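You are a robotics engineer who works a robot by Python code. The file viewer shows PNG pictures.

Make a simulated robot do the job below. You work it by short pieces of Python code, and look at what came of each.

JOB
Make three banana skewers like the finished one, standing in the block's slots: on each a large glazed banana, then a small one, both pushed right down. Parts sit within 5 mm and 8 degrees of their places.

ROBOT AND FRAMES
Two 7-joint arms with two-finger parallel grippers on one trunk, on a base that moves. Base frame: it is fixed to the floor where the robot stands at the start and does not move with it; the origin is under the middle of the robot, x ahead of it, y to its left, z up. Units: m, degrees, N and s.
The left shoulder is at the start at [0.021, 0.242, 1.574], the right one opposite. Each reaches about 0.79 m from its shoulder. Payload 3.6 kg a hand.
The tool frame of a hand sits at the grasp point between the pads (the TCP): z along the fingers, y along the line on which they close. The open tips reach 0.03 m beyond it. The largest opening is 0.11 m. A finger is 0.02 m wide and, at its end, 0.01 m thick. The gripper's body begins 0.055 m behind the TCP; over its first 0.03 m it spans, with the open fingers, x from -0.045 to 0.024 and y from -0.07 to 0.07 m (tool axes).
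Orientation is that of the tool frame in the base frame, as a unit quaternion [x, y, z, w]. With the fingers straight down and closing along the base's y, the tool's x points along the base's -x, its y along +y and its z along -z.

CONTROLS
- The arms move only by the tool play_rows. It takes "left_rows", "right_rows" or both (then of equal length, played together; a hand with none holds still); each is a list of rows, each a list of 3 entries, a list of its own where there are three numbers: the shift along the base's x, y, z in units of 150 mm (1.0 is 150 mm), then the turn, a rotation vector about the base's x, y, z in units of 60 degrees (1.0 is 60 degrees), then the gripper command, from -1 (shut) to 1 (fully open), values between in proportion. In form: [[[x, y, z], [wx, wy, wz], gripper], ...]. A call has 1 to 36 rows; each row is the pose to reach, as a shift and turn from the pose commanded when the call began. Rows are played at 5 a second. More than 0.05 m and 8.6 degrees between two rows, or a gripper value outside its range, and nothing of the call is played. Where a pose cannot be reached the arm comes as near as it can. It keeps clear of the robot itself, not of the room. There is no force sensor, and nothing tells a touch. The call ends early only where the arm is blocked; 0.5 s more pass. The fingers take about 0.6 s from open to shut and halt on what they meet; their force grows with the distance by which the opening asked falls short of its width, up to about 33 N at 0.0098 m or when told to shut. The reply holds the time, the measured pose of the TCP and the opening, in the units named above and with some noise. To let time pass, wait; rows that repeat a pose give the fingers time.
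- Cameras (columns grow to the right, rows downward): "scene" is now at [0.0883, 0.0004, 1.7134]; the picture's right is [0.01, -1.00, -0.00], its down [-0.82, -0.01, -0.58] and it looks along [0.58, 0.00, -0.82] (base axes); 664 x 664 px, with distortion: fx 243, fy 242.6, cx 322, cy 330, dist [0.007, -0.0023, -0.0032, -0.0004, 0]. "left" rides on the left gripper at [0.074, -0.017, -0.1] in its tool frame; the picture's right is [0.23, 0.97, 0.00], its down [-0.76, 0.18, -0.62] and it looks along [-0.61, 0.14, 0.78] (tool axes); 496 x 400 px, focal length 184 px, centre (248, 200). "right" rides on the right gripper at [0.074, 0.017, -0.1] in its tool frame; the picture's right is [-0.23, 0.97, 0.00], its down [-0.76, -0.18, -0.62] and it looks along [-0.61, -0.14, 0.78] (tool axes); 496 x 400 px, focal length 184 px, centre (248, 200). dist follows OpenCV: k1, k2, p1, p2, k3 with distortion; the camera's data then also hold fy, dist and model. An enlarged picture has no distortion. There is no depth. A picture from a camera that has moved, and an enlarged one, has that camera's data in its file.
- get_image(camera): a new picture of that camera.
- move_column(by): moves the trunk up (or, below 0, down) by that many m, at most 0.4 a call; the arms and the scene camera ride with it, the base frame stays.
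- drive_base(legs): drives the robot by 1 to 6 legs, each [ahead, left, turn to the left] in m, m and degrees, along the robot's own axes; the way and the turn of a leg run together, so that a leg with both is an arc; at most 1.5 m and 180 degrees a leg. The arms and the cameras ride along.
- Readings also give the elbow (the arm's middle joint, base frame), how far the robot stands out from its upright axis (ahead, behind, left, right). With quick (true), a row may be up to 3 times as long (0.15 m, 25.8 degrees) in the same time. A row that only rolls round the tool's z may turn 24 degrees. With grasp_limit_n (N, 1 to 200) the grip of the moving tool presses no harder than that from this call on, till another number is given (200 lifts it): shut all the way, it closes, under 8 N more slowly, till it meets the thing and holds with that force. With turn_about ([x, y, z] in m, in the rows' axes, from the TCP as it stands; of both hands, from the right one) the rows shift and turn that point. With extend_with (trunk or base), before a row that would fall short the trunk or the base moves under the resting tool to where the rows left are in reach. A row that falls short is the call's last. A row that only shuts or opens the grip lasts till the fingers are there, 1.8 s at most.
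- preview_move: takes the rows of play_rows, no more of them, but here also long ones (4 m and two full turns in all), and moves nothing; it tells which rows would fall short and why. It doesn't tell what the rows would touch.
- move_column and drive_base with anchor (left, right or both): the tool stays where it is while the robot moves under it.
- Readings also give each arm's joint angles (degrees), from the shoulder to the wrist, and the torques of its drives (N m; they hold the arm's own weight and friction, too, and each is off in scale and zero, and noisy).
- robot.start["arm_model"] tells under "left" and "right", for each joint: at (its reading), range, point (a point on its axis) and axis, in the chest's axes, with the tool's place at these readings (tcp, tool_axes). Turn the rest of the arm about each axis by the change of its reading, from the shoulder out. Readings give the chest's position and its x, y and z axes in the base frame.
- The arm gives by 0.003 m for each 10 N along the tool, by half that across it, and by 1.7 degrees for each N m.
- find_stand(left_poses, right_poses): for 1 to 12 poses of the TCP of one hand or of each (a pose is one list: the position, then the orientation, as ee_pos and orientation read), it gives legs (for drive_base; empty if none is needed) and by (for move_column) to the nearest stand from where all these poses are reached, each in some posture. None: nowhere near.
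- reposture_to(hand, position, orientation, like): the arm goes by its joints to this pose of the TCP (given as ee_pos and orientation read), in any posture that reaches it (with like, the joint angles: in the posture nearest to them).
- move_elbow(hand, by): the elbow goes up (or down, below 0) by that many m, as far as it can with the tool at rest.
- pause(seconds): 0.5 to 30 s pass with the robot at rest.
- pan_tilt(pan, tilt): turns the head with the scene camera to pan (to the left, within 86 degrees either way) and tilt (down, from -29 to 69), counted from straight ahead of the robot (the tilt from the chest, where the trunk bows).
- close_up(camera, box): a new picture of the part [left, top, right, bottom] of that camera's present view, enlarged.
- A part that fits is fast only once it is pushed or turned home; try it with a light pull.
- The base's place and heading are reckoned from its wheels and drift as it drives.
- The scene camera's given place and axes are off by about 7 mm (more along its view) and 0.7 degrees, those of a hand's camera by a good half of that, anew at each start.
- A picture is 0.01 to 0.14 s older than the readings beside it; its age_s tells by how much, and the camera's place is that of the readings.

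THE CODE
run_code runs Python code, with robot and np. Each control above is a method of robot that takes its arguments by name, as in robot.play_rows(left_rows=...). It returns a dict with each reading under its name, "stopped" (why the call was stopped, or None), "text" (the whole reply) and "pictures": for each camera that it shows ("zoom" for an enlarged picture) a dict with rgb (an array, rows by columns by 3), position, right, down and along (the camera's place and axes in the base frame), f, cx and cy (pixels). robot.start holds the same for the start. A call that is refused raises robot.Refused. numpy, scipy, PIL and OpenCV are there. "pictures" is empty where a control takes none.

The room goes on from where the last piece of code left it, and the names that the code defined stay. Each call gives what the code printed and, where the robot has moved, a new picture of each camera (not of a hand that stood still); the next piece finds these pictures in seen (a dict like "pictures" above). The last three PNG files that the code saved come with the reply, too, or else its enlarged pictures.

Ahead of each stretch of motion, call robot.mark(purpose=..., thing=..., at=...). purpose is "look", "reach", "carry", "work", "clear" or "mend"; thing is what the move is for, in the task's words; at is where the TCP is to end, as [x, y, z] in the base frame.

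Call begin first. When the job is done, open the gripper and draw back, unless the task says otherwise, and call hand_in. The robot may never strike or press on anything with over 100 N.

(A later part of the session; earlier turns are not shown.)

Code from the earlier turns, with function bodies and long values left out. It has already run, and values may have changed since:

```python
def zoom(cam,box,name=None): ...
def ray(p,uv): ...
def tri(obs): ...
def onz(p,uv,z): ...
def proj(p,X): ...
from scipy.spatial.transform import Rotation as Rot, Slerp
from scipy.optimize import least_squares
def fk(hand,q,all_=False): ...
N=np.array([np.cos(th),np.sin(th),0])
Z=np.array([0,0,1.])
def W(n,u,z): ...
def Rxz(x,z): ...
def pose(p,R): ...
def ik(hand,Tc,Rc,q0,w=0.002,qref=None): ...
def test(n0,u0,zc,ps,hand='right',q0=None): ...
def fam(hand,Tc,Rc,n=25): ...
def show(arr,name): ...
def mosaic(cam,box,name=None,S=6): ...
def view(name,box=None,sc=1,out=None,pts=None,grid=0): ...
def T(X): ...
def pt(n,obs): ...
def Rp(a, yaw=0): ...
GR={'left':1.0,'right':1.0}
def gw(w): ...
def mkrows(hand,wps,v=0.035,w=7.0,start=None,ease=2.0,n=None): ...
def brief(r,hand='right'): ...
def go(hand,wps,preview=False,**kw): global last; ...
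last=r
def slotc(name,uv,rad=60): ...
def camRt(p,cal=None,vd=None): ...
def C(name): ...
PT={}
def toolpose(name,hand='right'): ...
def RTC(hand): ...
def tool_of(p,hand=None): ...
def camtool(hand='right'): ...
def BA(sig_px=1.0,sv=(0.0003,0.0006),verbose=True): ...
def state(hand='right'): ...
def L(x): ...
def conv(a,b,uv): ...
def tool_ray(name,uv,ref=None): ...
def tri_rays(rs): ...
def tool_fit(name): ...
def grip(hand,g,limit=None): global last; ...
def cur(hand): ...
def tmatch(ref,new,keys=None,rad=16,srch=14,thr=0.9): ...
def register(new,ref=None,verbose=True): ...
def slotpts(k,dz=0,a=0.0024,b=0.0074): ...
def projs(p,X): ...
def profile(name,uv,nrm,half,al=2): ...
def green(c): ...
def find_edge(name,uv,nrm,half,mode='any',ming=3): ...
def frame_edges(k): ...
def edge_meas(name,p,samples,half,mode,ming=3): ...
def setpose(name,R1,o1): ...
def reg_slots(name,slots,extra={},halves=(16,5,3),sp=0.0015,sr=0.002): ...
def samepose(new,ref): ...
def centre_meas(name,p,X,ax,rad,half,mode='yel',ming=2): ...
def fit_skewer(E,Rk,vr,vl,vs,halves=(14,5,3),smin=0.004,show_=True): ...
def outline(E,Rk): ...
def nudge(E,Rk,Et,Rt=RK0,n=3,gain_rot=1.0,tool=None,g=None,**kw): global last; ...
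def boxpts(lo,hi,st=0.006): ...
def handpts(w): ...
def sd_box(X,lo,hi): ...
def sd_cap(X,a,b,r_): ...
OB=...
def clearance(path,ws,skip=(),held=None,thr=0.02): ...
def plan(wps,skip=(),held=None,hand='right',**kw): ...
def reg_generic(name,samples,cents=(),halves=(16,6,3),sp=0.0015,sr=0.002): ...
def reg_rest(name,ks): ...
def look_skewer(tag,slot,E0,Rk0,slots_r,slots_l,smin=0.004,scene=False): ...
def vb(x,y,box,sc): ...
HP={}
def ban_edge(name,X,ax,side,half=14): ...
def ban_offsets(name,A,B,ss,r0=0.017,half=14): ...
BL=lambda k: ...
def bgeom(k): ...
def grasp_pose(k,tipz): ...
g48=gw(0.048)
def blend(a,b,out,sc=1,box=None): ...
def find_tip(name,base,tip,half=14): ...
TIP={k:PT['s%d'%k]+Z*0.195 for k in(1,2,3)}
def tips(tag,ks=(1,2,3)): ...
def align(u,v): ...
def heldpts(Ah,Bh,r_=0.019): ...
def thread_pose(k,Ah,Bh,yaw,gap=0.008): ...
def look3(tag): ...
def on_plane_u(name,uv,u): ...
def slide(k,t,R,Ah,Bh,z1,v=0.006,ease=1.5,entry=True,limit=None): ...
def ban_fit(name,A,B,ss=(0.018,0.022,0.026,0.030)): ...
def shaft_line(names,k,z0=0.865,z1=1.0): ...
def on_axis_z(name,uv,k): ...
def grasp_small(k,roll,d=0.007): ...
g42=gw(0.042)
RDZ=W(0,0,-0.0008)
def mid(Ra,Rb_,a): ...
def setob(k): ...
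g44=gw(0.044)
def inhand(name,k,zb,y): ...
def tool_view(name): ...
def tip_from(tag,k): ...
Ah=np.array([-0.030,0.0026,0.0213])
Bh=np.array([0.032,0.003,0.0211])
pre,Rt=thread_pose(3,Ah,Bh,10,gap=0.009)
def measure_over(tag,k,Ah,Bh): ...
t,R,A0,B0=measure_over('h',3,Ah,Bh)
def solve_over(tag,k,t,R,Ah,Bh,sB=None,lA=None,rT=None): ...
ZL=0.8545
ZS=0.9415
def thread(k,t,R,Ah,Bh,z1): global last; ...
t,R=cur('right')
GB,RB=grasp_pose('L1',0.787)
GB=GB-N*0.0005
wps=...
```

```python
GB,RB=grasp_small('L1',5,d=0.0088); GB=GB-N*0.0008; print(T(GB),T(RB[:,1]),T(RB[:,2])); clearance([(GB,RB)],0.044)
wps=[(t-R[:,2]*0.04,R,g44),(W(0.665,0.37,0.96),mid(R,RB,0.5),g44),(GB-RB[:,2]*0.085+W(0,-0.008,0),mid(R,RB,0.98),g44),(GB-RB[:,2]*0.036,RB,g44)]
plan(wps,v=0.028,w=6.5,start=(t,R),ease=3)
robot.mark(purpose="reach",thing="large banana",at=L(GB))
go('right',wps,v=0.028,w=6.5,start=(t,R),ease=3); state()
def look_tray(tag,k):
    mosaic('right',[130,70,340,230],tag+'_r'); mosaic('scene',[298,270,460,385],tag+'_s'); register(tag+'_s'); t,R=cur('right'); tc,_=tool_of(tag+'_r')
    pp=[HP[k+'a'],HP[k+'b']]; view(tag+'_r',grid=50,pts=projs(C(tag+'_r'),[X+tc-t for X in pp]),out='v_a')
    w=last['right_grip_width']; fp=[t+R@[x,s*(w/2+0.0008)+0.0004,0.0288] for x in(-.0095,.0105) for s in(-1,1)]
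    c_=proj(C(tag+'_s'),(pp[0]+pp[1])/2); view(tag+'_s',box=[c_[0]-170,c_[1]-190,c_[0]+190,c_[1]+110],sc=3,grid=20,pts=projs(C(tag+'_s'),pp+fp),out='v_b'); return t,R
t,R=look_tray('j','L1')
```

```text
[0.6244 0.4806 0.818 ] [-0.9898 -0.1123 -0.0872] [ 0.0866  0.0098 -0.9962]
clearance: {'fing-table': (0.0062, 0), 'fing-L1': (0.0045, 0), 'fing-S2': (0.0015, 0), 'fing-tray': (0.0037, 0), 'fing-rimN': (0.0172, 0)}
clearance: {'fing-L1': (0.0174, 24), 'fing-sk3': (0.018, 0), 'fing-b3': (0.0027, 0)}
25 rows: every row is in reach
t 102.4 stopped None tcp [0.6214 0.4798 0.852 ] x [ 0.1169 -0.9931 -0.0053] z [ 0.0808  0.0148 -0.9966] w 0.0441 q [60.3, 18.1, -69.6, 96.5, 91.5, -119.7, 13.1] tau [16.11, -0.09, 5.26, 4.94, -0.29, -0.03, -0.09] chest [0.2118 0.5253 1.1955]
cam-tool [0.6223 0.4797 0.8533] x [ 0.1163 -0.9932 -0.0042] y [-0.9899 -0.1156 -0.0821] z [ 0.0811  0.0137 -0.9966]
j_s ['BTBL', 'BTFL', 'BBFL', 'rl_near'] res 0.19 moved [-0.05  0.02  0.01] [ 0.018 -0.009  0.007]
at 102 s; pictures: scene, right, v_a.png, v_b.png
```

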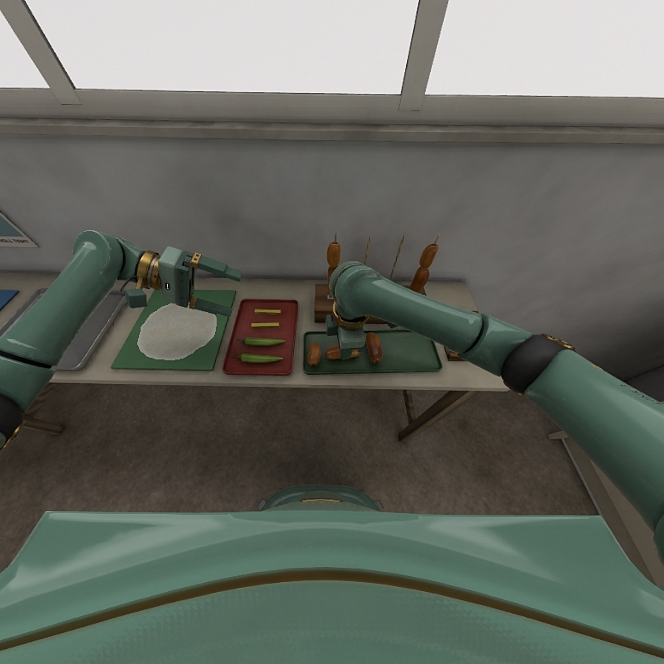

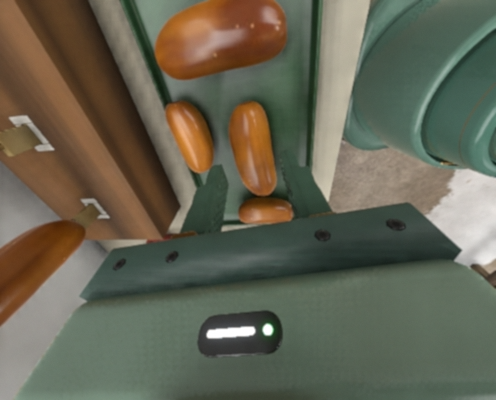

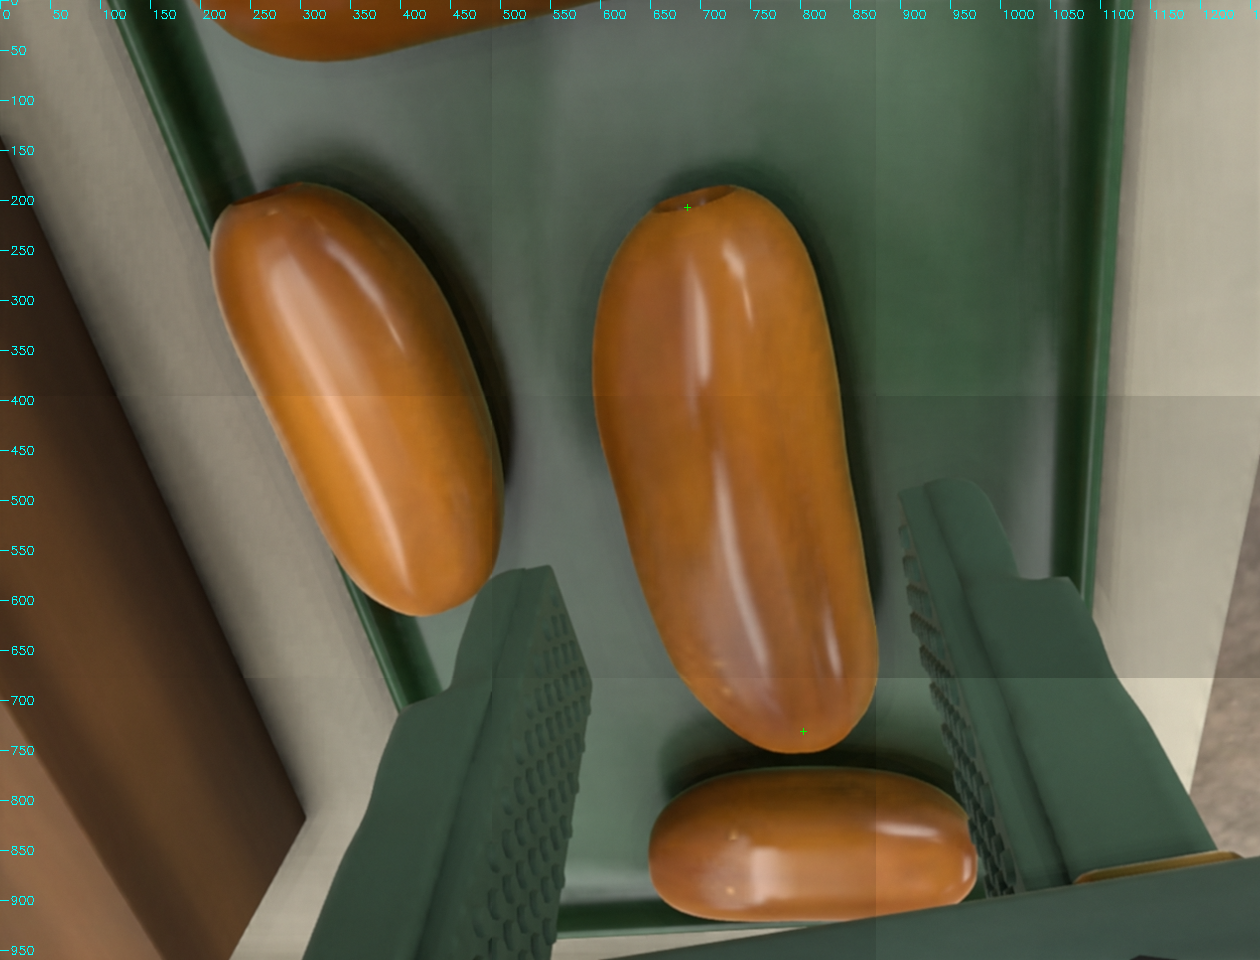

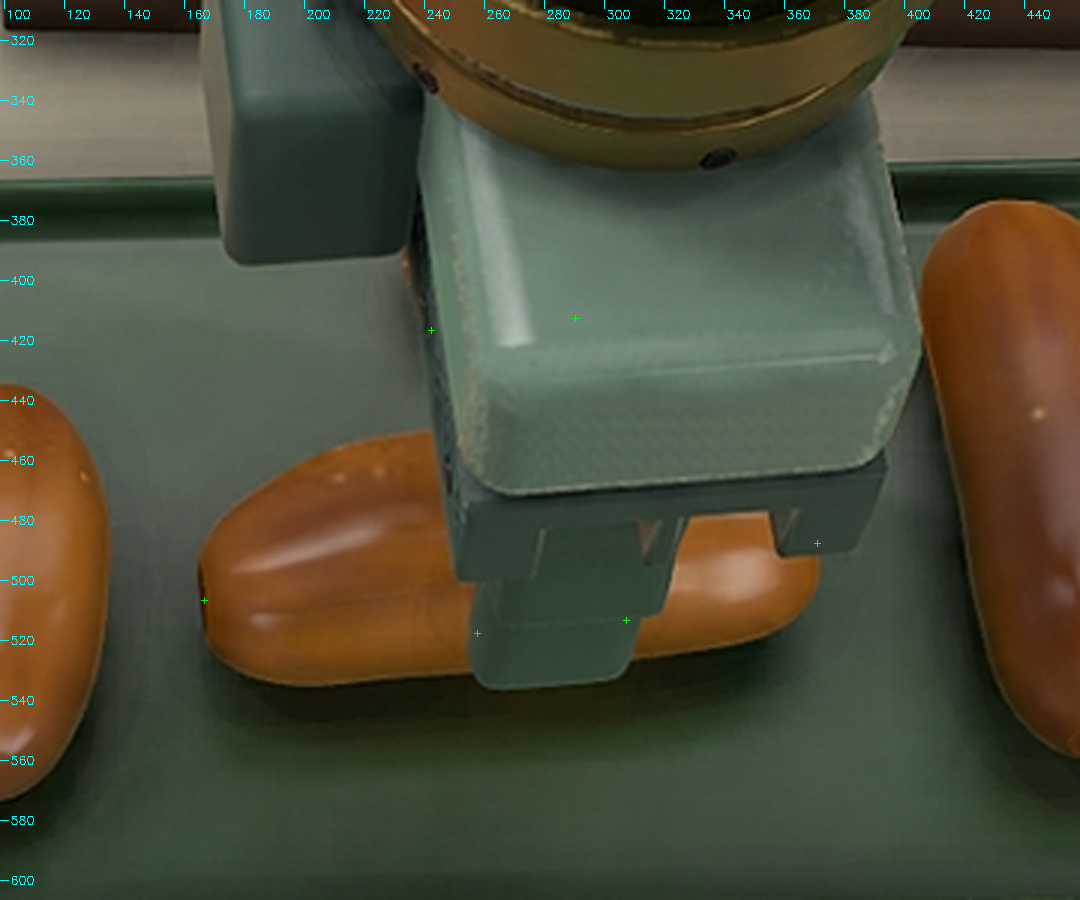

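```python
def fix_by_hole(tag,k,uv,t):
    tc,_=tool_of(tag+'_r'); t=t+RDZ; X=onz(C(tag+'_r'),uv,HP[k+'b'][2]+(tc-t)[2])+(t-tc); d=HP[k+'b']-X; print('hand correction',T(d)*1e3); return t+d
HP['L1b'][2]=0.7985
t=fix_by_hole('j','L1',(694,199),t); print(T(t))
o=ban_offsets('j_r',HP['L1a']+tool_of('j_r')[0]-t,HP['L1b']+tool_of('j_r')[0]-t,[-0.025,0,0.025],r0=0.017,half=35); print(o*1e3)
plan([(GB,RB,g44)],v=0.011,ease=1.5,start=(t,R))
go('right',[(GB,RB,g44)],v=0.011,ease=1.5,start=(t,R))
mosaic('right',[165,90,315,240],'k_r'); view('k_r',grid=50)
```

```text
hand correction [1.009 0.72  0.   ]
[0.6229 0.4805 0.8519]
[[-19.1685  14.3243]
 [-20.7112  13.9793]
 [-18.8414  14.0278]]
clearance: {'fing-table': (0.0062, 4), 'fing-L1': (0.0045, 4), 'fing-S2': (0.0014, 3), 'fing-tray': (0.0037, 4), 'fing-rimN': (0.0172, 4)}
5 rows: every row is in reach
t 103.7 stopped None tcp [0.623  0.4807 0.8201] x [ 0.1097 -0.994  -0.002 ] z [ 0.086   0.0115 -0.9962] w 0.0441 q [56.8, 17.2, -69.9, 92.9, 84.4, -114.5, 8.3] tau [15.58, -0.26, 5.24, 5.3, -0.24, -0.04, -0.09] chest [0.2117 0.5254 1.1955]
at 104 s; pictures: scene, right, v_k_r.png
```

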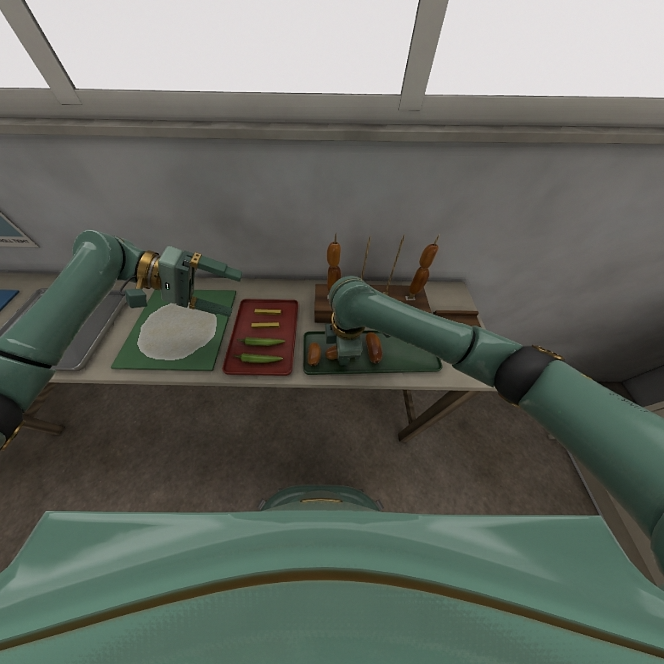

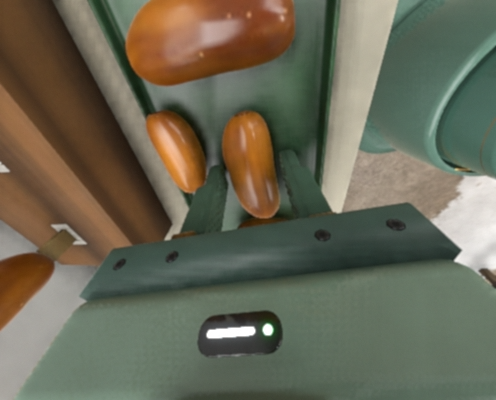

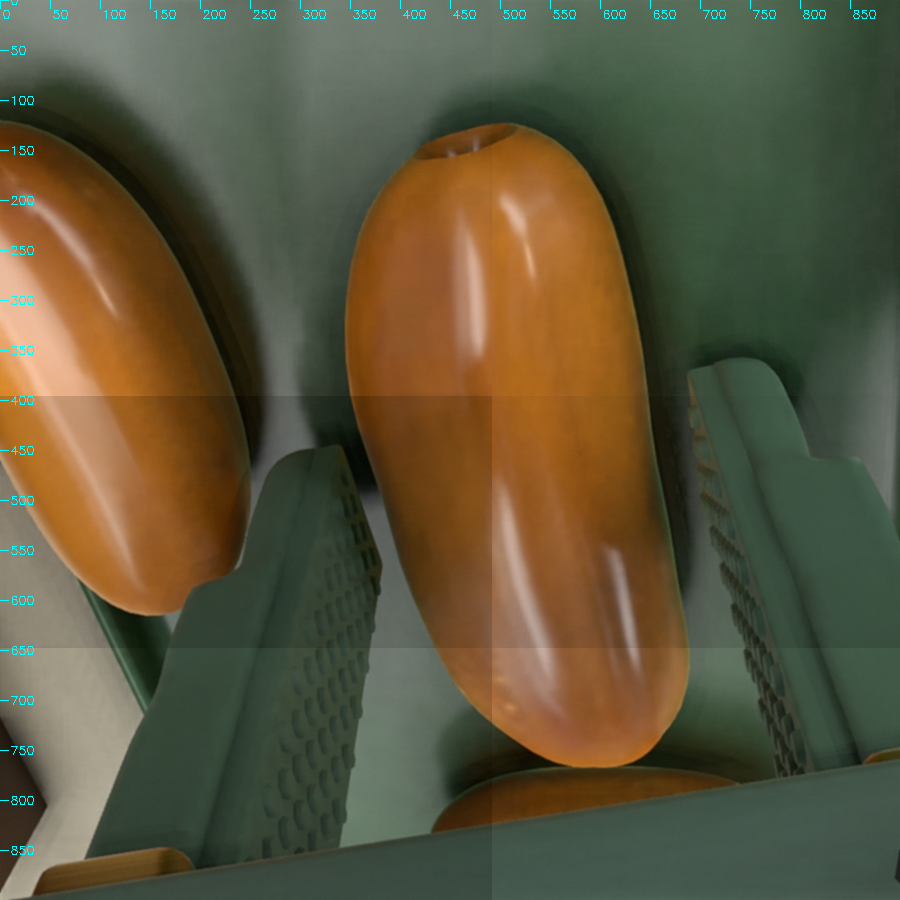

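```python
grip('right',-1,limit=9)
def after_grip(tag,k):
    mosaic('right',[195,90,315,240],tag+'_r'); t,R=cur('right'); t=t+RDZ; tc,Rc_=tool_of(tag+'_r')
    Ah=R.T@(HP[k+'a']-t); Bh=R.T@(HP[k+'b']-t); print(T(t),Ah,Bh)
    view(tag+'_r',grid=50,pts=projs(C(tag+'_r'),[tc+Rc_@Ah,tc+Rc_@Bh]),out='v_c'); return t,R,Ah,Bh
t,R,Ah,Bh=after_grip('l','L1')
mosaic('left',[215,70,300,140],'l_l'); register('l_l') ; view('l_l',sc=2.5,grid=20,pts=[proj(C('l_l'),HP['L1a']),proj(C('l_l'),HP['S2a'])])
```

```text
t 105.1 stopped None tcp [0.6223 0.48   0.8199] x [ 0.1097 -0.994  -0.0032] z [ 0.0843  0.0125 -0.9964] w 0.0321 q [56.9, 17.3, -69.9, 93.0, 84.7, -114.6, 8.3] tau [16.52, -0.35, 5.02, 4.94, -0.16, -0.12, -0.07] chest [0.2117 0.5253 1.1955]
[0.6226 0.4799 0.8197] [-0.043   0.0018  0.0222] [0.0434 0.0014 0.021 ]
Traceback (most recent call last):
  File "code77", line 7, in <module>
    mosaic('left',[215,70,300,140],'l_l'); register('l_l') ; view('l_l',sc=2.5,grid=20,pts=[proj(C('l_l'),HP['L1a']),proj(C('l_l'),HP['S2a'])])
                                           ~~~~~~~~^^^^^^^
  File "code33", line 22, in register
    s=least_squares(f,np.zeros(6),x_scale=1e-3,loss='soft_l1'); R1=R0@Rot.from_rotvec(s.x[3:]).as_matrix(); o1=o0+s.x[:3]
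  File "code33", line 21, in f
    d=(X-o0-x[:3])@(R0@Rot.from_rotvec(x[3:]).as_matrix()); return np.r_[((d[:,:2]/d[:,2:]*p['f']+[p['cx'],p['cy']])-tgt).ravel()/0.3,x[:3]/0.0005,x[3:]/0.003]
       ~^~~
ValueError: operands could not be broadcast together with shapes (0,) (3,)
at 105 s; pictures: scene, right, v_c.png
```

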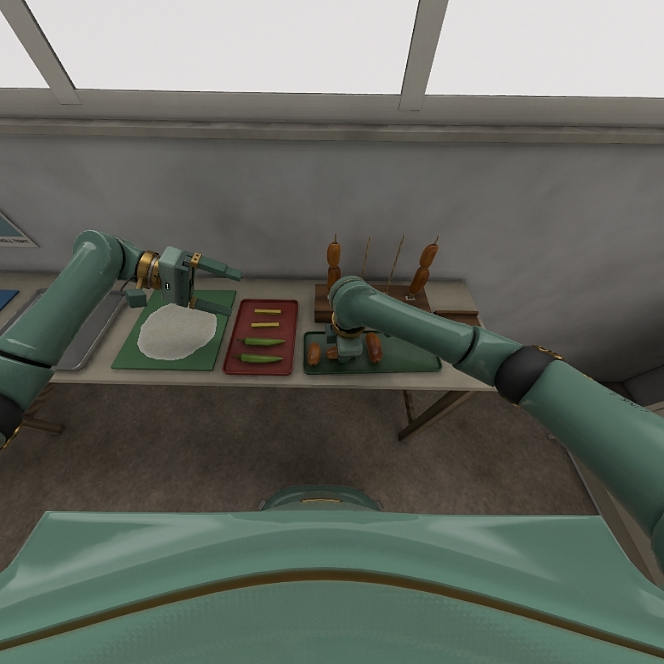

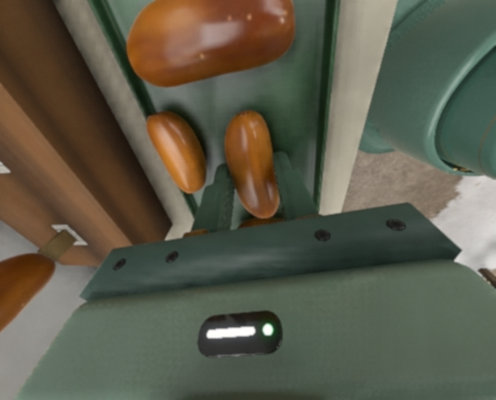

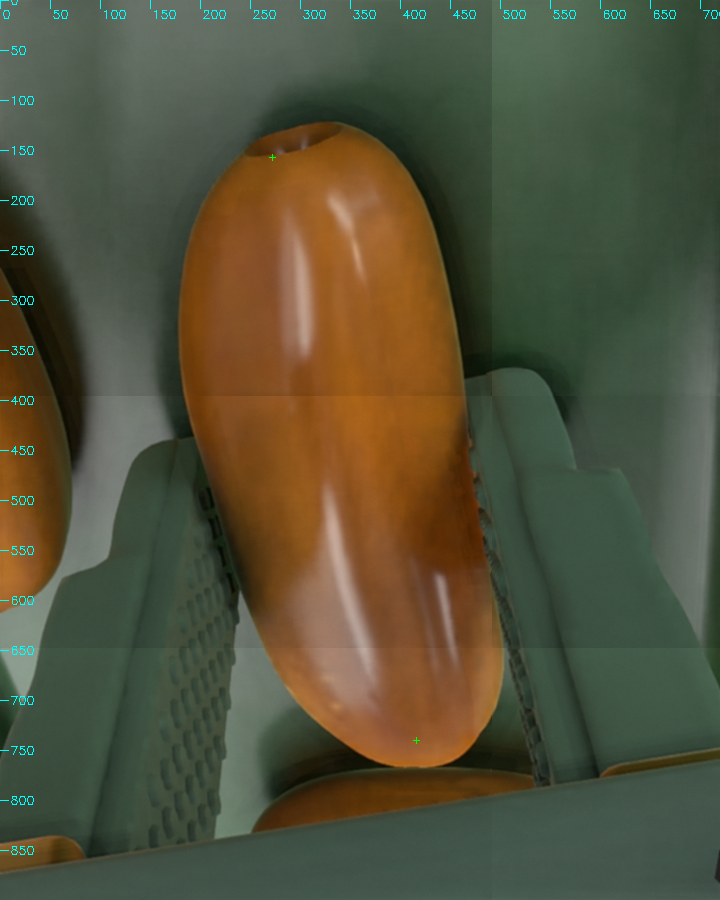

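```python
def inhand_from(name,k,uv,zb):
    o,d=tool_ray(name,uv); Bh=o+d*(zb-o[2])/d[2]; Ah=Bh-[BL(k),0,0]; print('in hand',Ah,Bh); return Ah,Bh
Ah,Bh=inhand_from('l_r','L1',(294,139),0.0214)
pre,Rt=thread_pose(2,Ah,Bh,15,gap=0.010); pre=pre+W(-0.001,-0.001,0); del OB['L1']
wps=[(t-R[:,2]*0.055,mid(R,Rt,0.02),-1),(W(0.65,0.42,1.0),mid(R,Rt,0.52),-1),(W(0.715,0.365,1.095),mid(R,Rt,0.95),-1),(pre+Z*0.011,Rt,-1),(pre,Rt,-1)]
plan(wps,held=heldpts(Ah,Bh),v=0.03,w=6.5,start=(t,R),ease=3)
robot.mark(purpose="carry",thing="large banana",at=L(pre))
go('right',wps,v=0.03,w=6.5,start=(t,R),ease=3)
t,R,A0,B0=measure_over('m',2,Ah,Bh); ban_fit('m_l',A0,B0)
```

```text
in hand [-0.0418  0.004   0.0214] [0.0444 0.004  0.0214]
clearance: {'fing-table': (0.0133, 0), 'fing-S2': (0.0093, 0), 'fing-tray': (0.0108, 0), 'held-table': (0.0039, 0), 'held-S1': (0.0142, 0), 'held-sk2': (0.0102, 24), 'held-tray': (0.0014, 0)}
25 rows: every row is in reach
t 110.4 stopped None tcp [0.7553 0.3621 1.0836] x [-0.0013  0.004   1.    ] z [0.9669 0.2552 0.0003] w 0.0321 q [95.1, 50.8, -107.8, 118.9, -4.2, -67.5, -51.9] tau [15.61, 0.76, 7.52, 0.68, -0.88, -0.93, -0.02] chest [0.2116 0.5251 1.1956]
tip 2 [0.7793 0.3642 1.0302] [0.0001, 0.0001]
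by readings: lower mouth - tip [-1.1332 -0.761  11.2187]
m_l mid lo [-1.74 -1.7  -1.71 -1.69] hi [-1.54 -1.57 -1.65 -1.7 ] w [30.5 29.9 28.8 27.3 29.8 29.1 28.4 26.9] tilt [ 0.33  0.17  0.06 -0.01] side [-0.9201 -0.3916  0.0006]
at 110 s; pictures: scene, right, v_a.png, v_b.png, v_c.png
```

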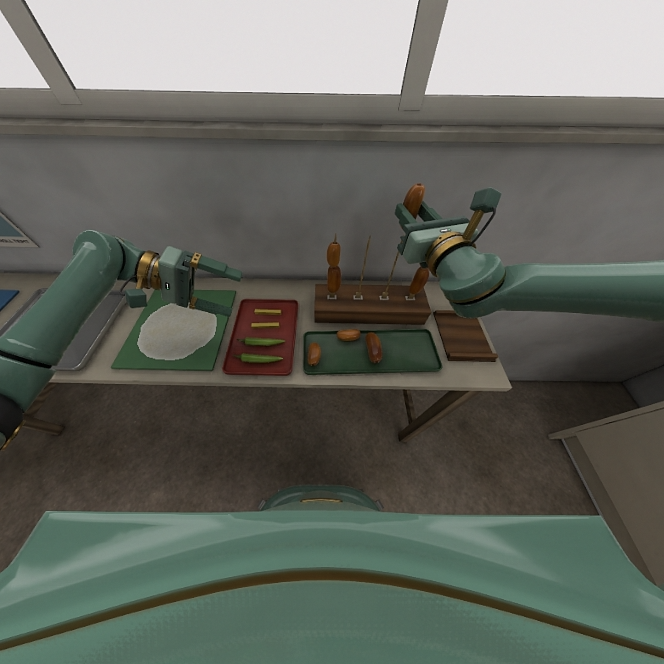

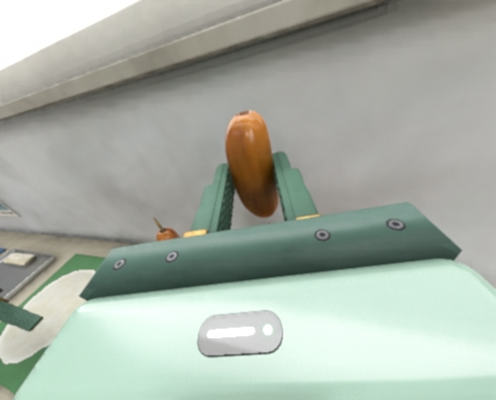

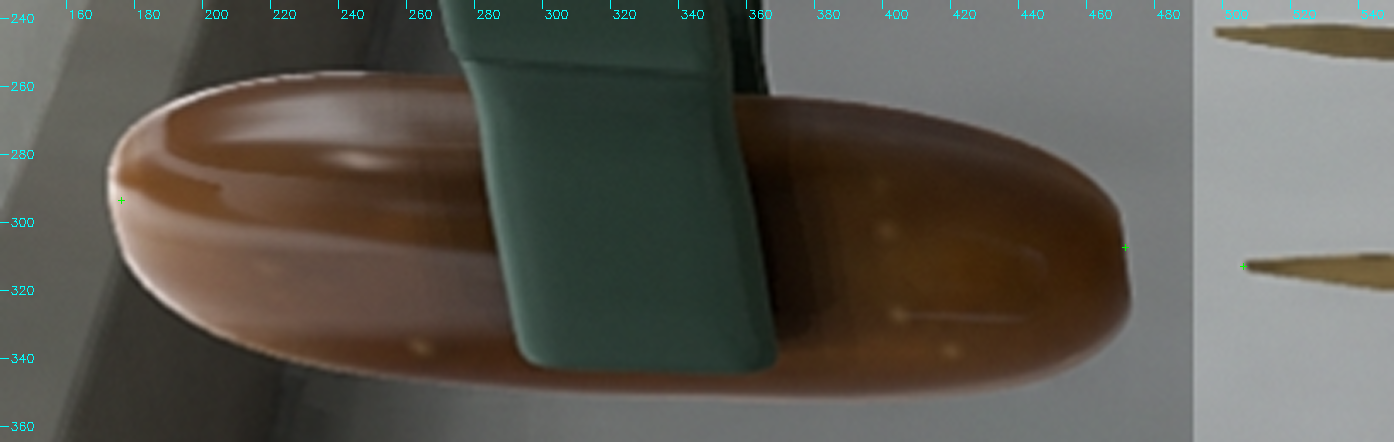

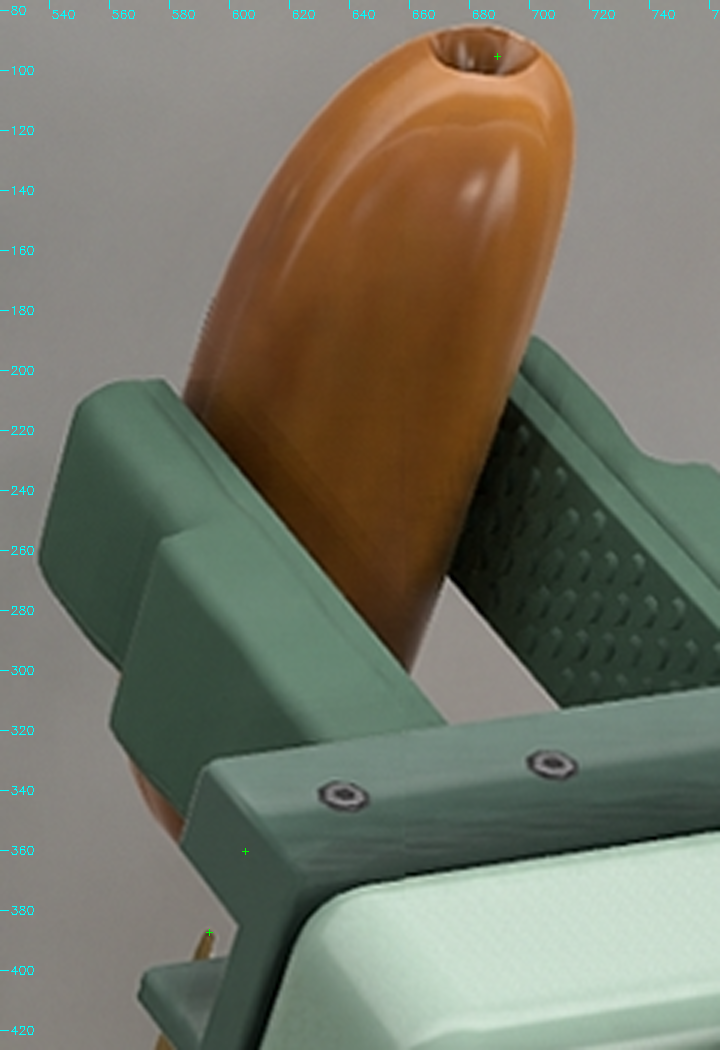

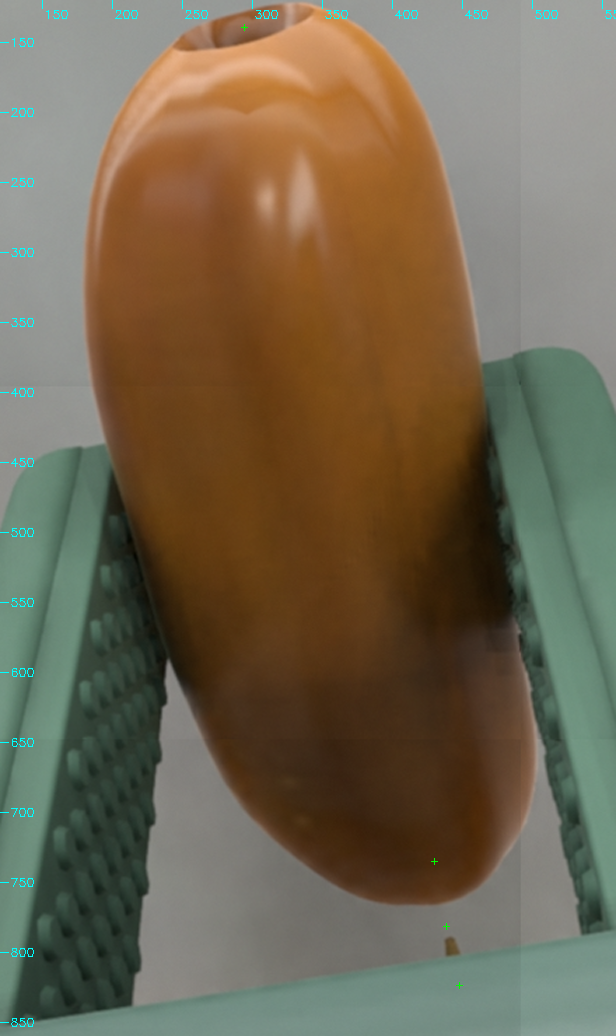

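```python
t=solve_over('m',2,t,R,Ah,Bh,sB=(685,93.5),lA=(471.5,310.5),rT=(441,789))
robot.mark(purpose="work",thing="large banana down the skewer",at=L(np.r_[PT['s2'][:2],ZL]-R@Ah))
thread(2,t,R,Ah,Bh,ZL-0.002)
look3('n'); view('n_l',box=[450,130,1200,600],sc=1.7,grid=50,out='v_a'); view('n_r',grid=50,out='v_b')
```

```text
hand correction mm [1.0021 0.7943 0.1652] res [ 0.5 -0.2 -0.   0.3  0.3 -0.6] lower mouth - tip [-0.1312  0.0333 11.3839]
t 114.9 stopped None tcp [0.7574 0.3619 0.897 ] x [-0.0081  0.0018  1.    ] z [0.9669 0.2551 0.0073] w 0.0322 q [72.2, 39.5, -111.9, 94.0, -31.0, -71.4, -29.4] tau [11.26, 2.03, 2.83, 0.86, 0.07, 0.25, -0.08] chest [0.2114 0.527  1.1951]
wanted [0.7576 0.3618 0.8943]
at 115 s; pictures: scene, right, v_a.png, v_b.png
```

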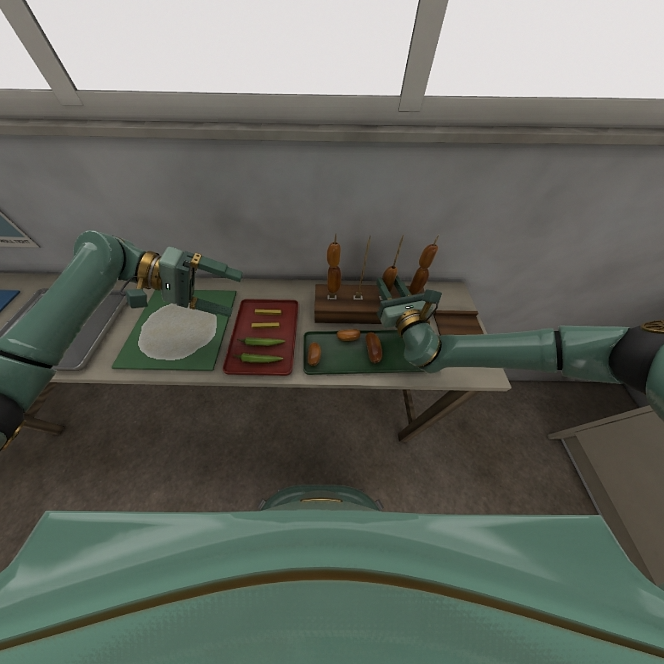

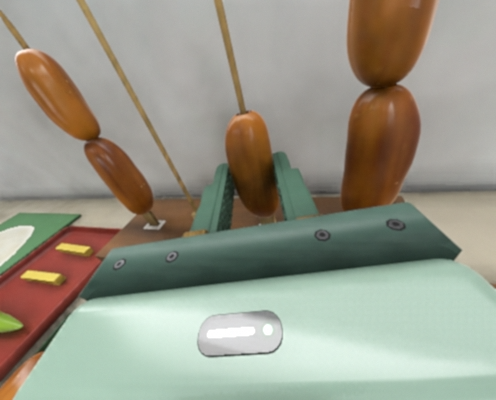

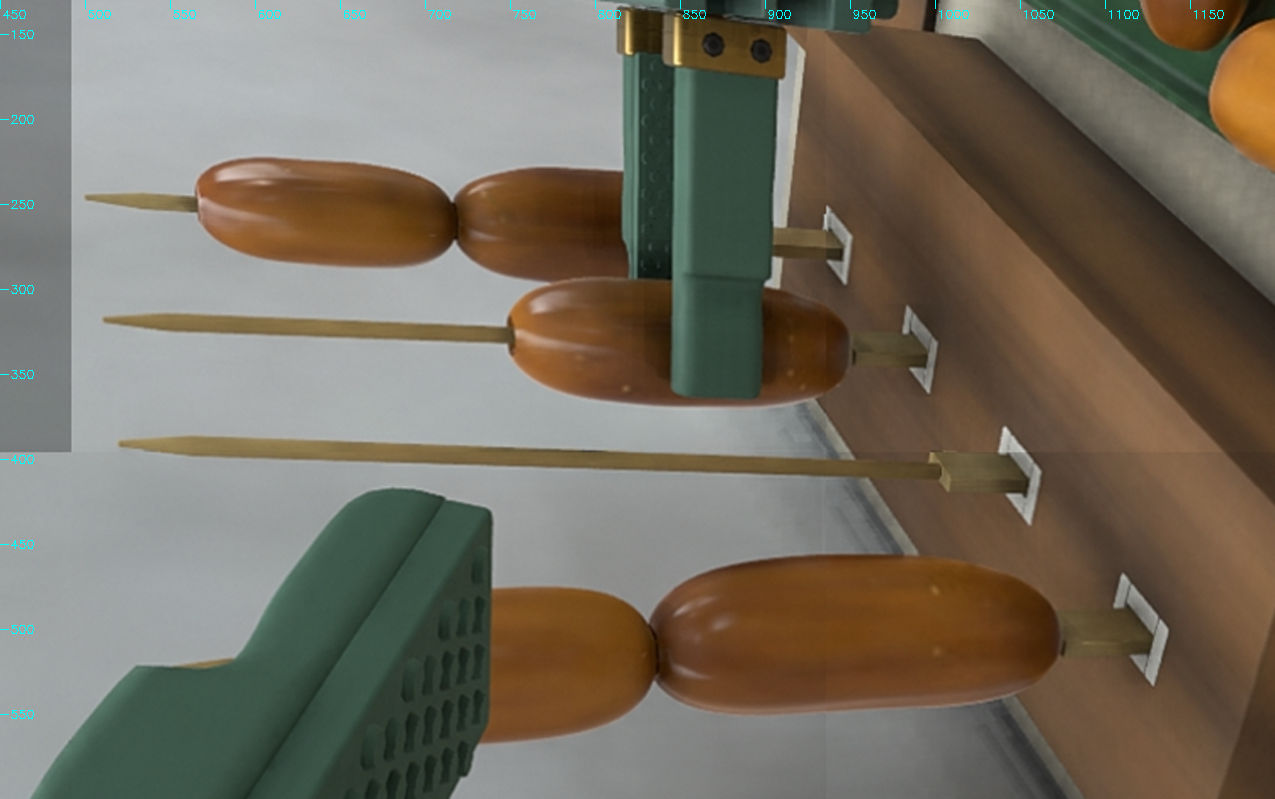

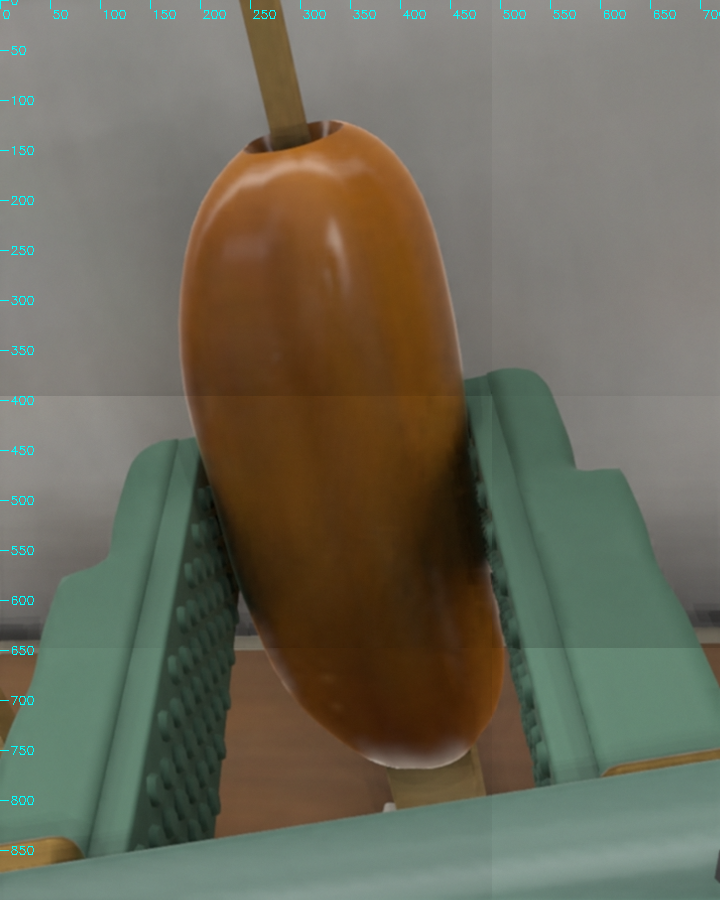

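```python
OB['b2']=('c',(0.7793,0.366,0.87),(0.7793,0.366,0.927),0.0175)
t,R=cur('right'); robot.mark(purpose="clear",thing="large banana",at=L(t-R[:,2]*0.04))
grip('right',g48); t,R=cur('right')
GB,RB=grasp_small('S2',10,d=0.0072); print(T(GB),T(RB[:,1]),T(RB[:,2])); clearance([(GB,RB)],0.042); clearance([(GB,RB)],0.028)
wps=[(t-R[:,2]*0.04+Z*0.003,R,g48),(W(0.675,0.395,0.915),mid(R,RB,0.5),g48),(GB-RB[:,2]*0.075+W(0,-0.008,0),mid(R,RB,0.98),g42),(GB-RB[:,2]*0.032,RB,g42)]
plan(wps,v=0.028,w=6.5,start=(t,R),ease=3);
```

```text
t 115.7 stopped None tcp [0.7579 0.363  0.8931] x [-0.0058 -0.0005  1.    ] z [0.9647 0.2634 0.0057] w 0.048 q [72.0, 39.4, -112.1, 93.7, -31.6, -71.1, -28.9] tau [16.96, 1.93, 5.19, 1.92, -0.61, -0.91, -0.08] chest [0.212  0.5254 1.1943]
[0.6749 0.4624 0.8193] [-0.9782 -0.1138 -0.1736] [ 0.1725  0.0201 -0.9848]
clearance: {'fing-table': (0.0053, 0), 'fing-block': (0.0148, 0), 'fing-S2': (0.0051, 0), 'fing-tray': (0.0028, 0), 'fing-rimF': (0.004, 0)}
clearance: {'fing-table': (0.0065, 0), 'fing-S2': (-0.0019, 0), 'fing-tray': (0.004, 0), 'fing-rimF': (0.002, 0)}
clearance: {'fing-S2': (0.0166, 24), 'fing-sk2': (0.0167, 0), 'fing-b3': (0.0162, 0), 'fing-b2': (0.0047, 0)}
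25 rows: every row is in reach
at 116 s; pictures: scene, right
```

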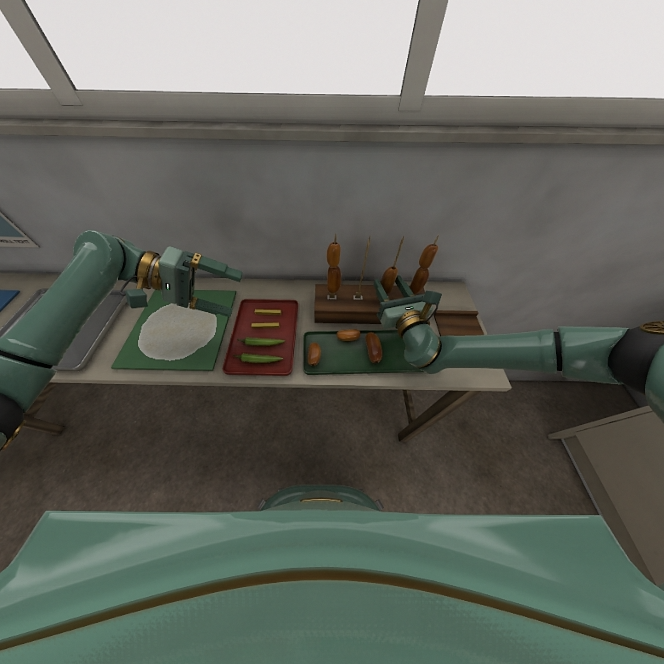

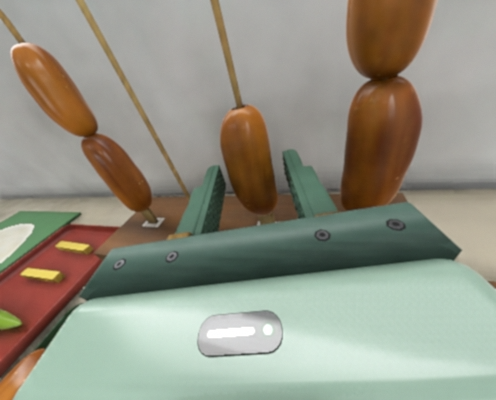

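```python
wps=[(t-R[:,2]*0.045+Z*0.003,R,g48),(W(0.66,0.385,0.925),mid(R,RB,0.45),g48),(GB-RB[:,2]*0.09+W(0,-0.012,0),mid(R,RB,0.97),g42),(GB-RB[:,2]*0.032,RB,g42)]
rows,path=mkrows('right',wps,v=0.024,w=6.5,start=(t,R),ease=3); clearance(path[4:-3],0.046,thr=0.04); print(len(rows))
robot.mark(purpose="reach",thing="small banana",at=L(GB))
go('right',wps,v=0.024,w=6.5,start=(t,R),ease=3); state()
t,R=look_tray('o','S2')
mosaic('left',[200,60,300,190],'o_l'); register('o_l'); w=0.042; fp=[t+R@[x,s*(w/2+0.0008)+0.0004,0.0288] for x in(-.0095,.0105) for s in(-1,1)]
view('o_l',box=[150,200,520,520],sc=3,grid=20,pts=projs(C('o_l'),fp+[HP['S2a']]),out='v_c')
```

```text
clearance: {'fing-block': (0.0388, 18), 'fing-b3': (0.0396, 0), 'fing-b2': (0.0398, 0)}
26
t 121.5 stopped None tcp [0.6684 0.4606 0.8523] x [ 0.1131 -0.9936  0.0011] z [ 0.1684  0.0181 -0.9855] w 0.0421 q [50.8, 13.1, -52.4, 90.7, 78.2, -124.9, 0.3] tau [17.25, -0.35, 4.06, 5.63, -0.23, -0.17, -0.04] chest [0.2115 0.5271 1.1952]
cam-tool [0.6699 0.461  0.8518] x [ 0.1125 -0.9936  0.0004] y [-0.9792 -0.111  -0.1701] z [ 0.1691  0.0188 -0.9854]
o_s ['BTBL', 'BTFL', 'BBFL', 's0'] res 0.18 moved [-0.08  0.01 -0.06] [ 0.014 -0.013  0.028]
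o_l ['BTFL', 'BBFL', 'BBFR', 's0'] res 0.18 moved [-0.12  0.08 -0.45] [ 0.001  0.067 -0.007]
at 122 s; pictures: scene, right, v_a.png, v_b.png, v_c.png
```

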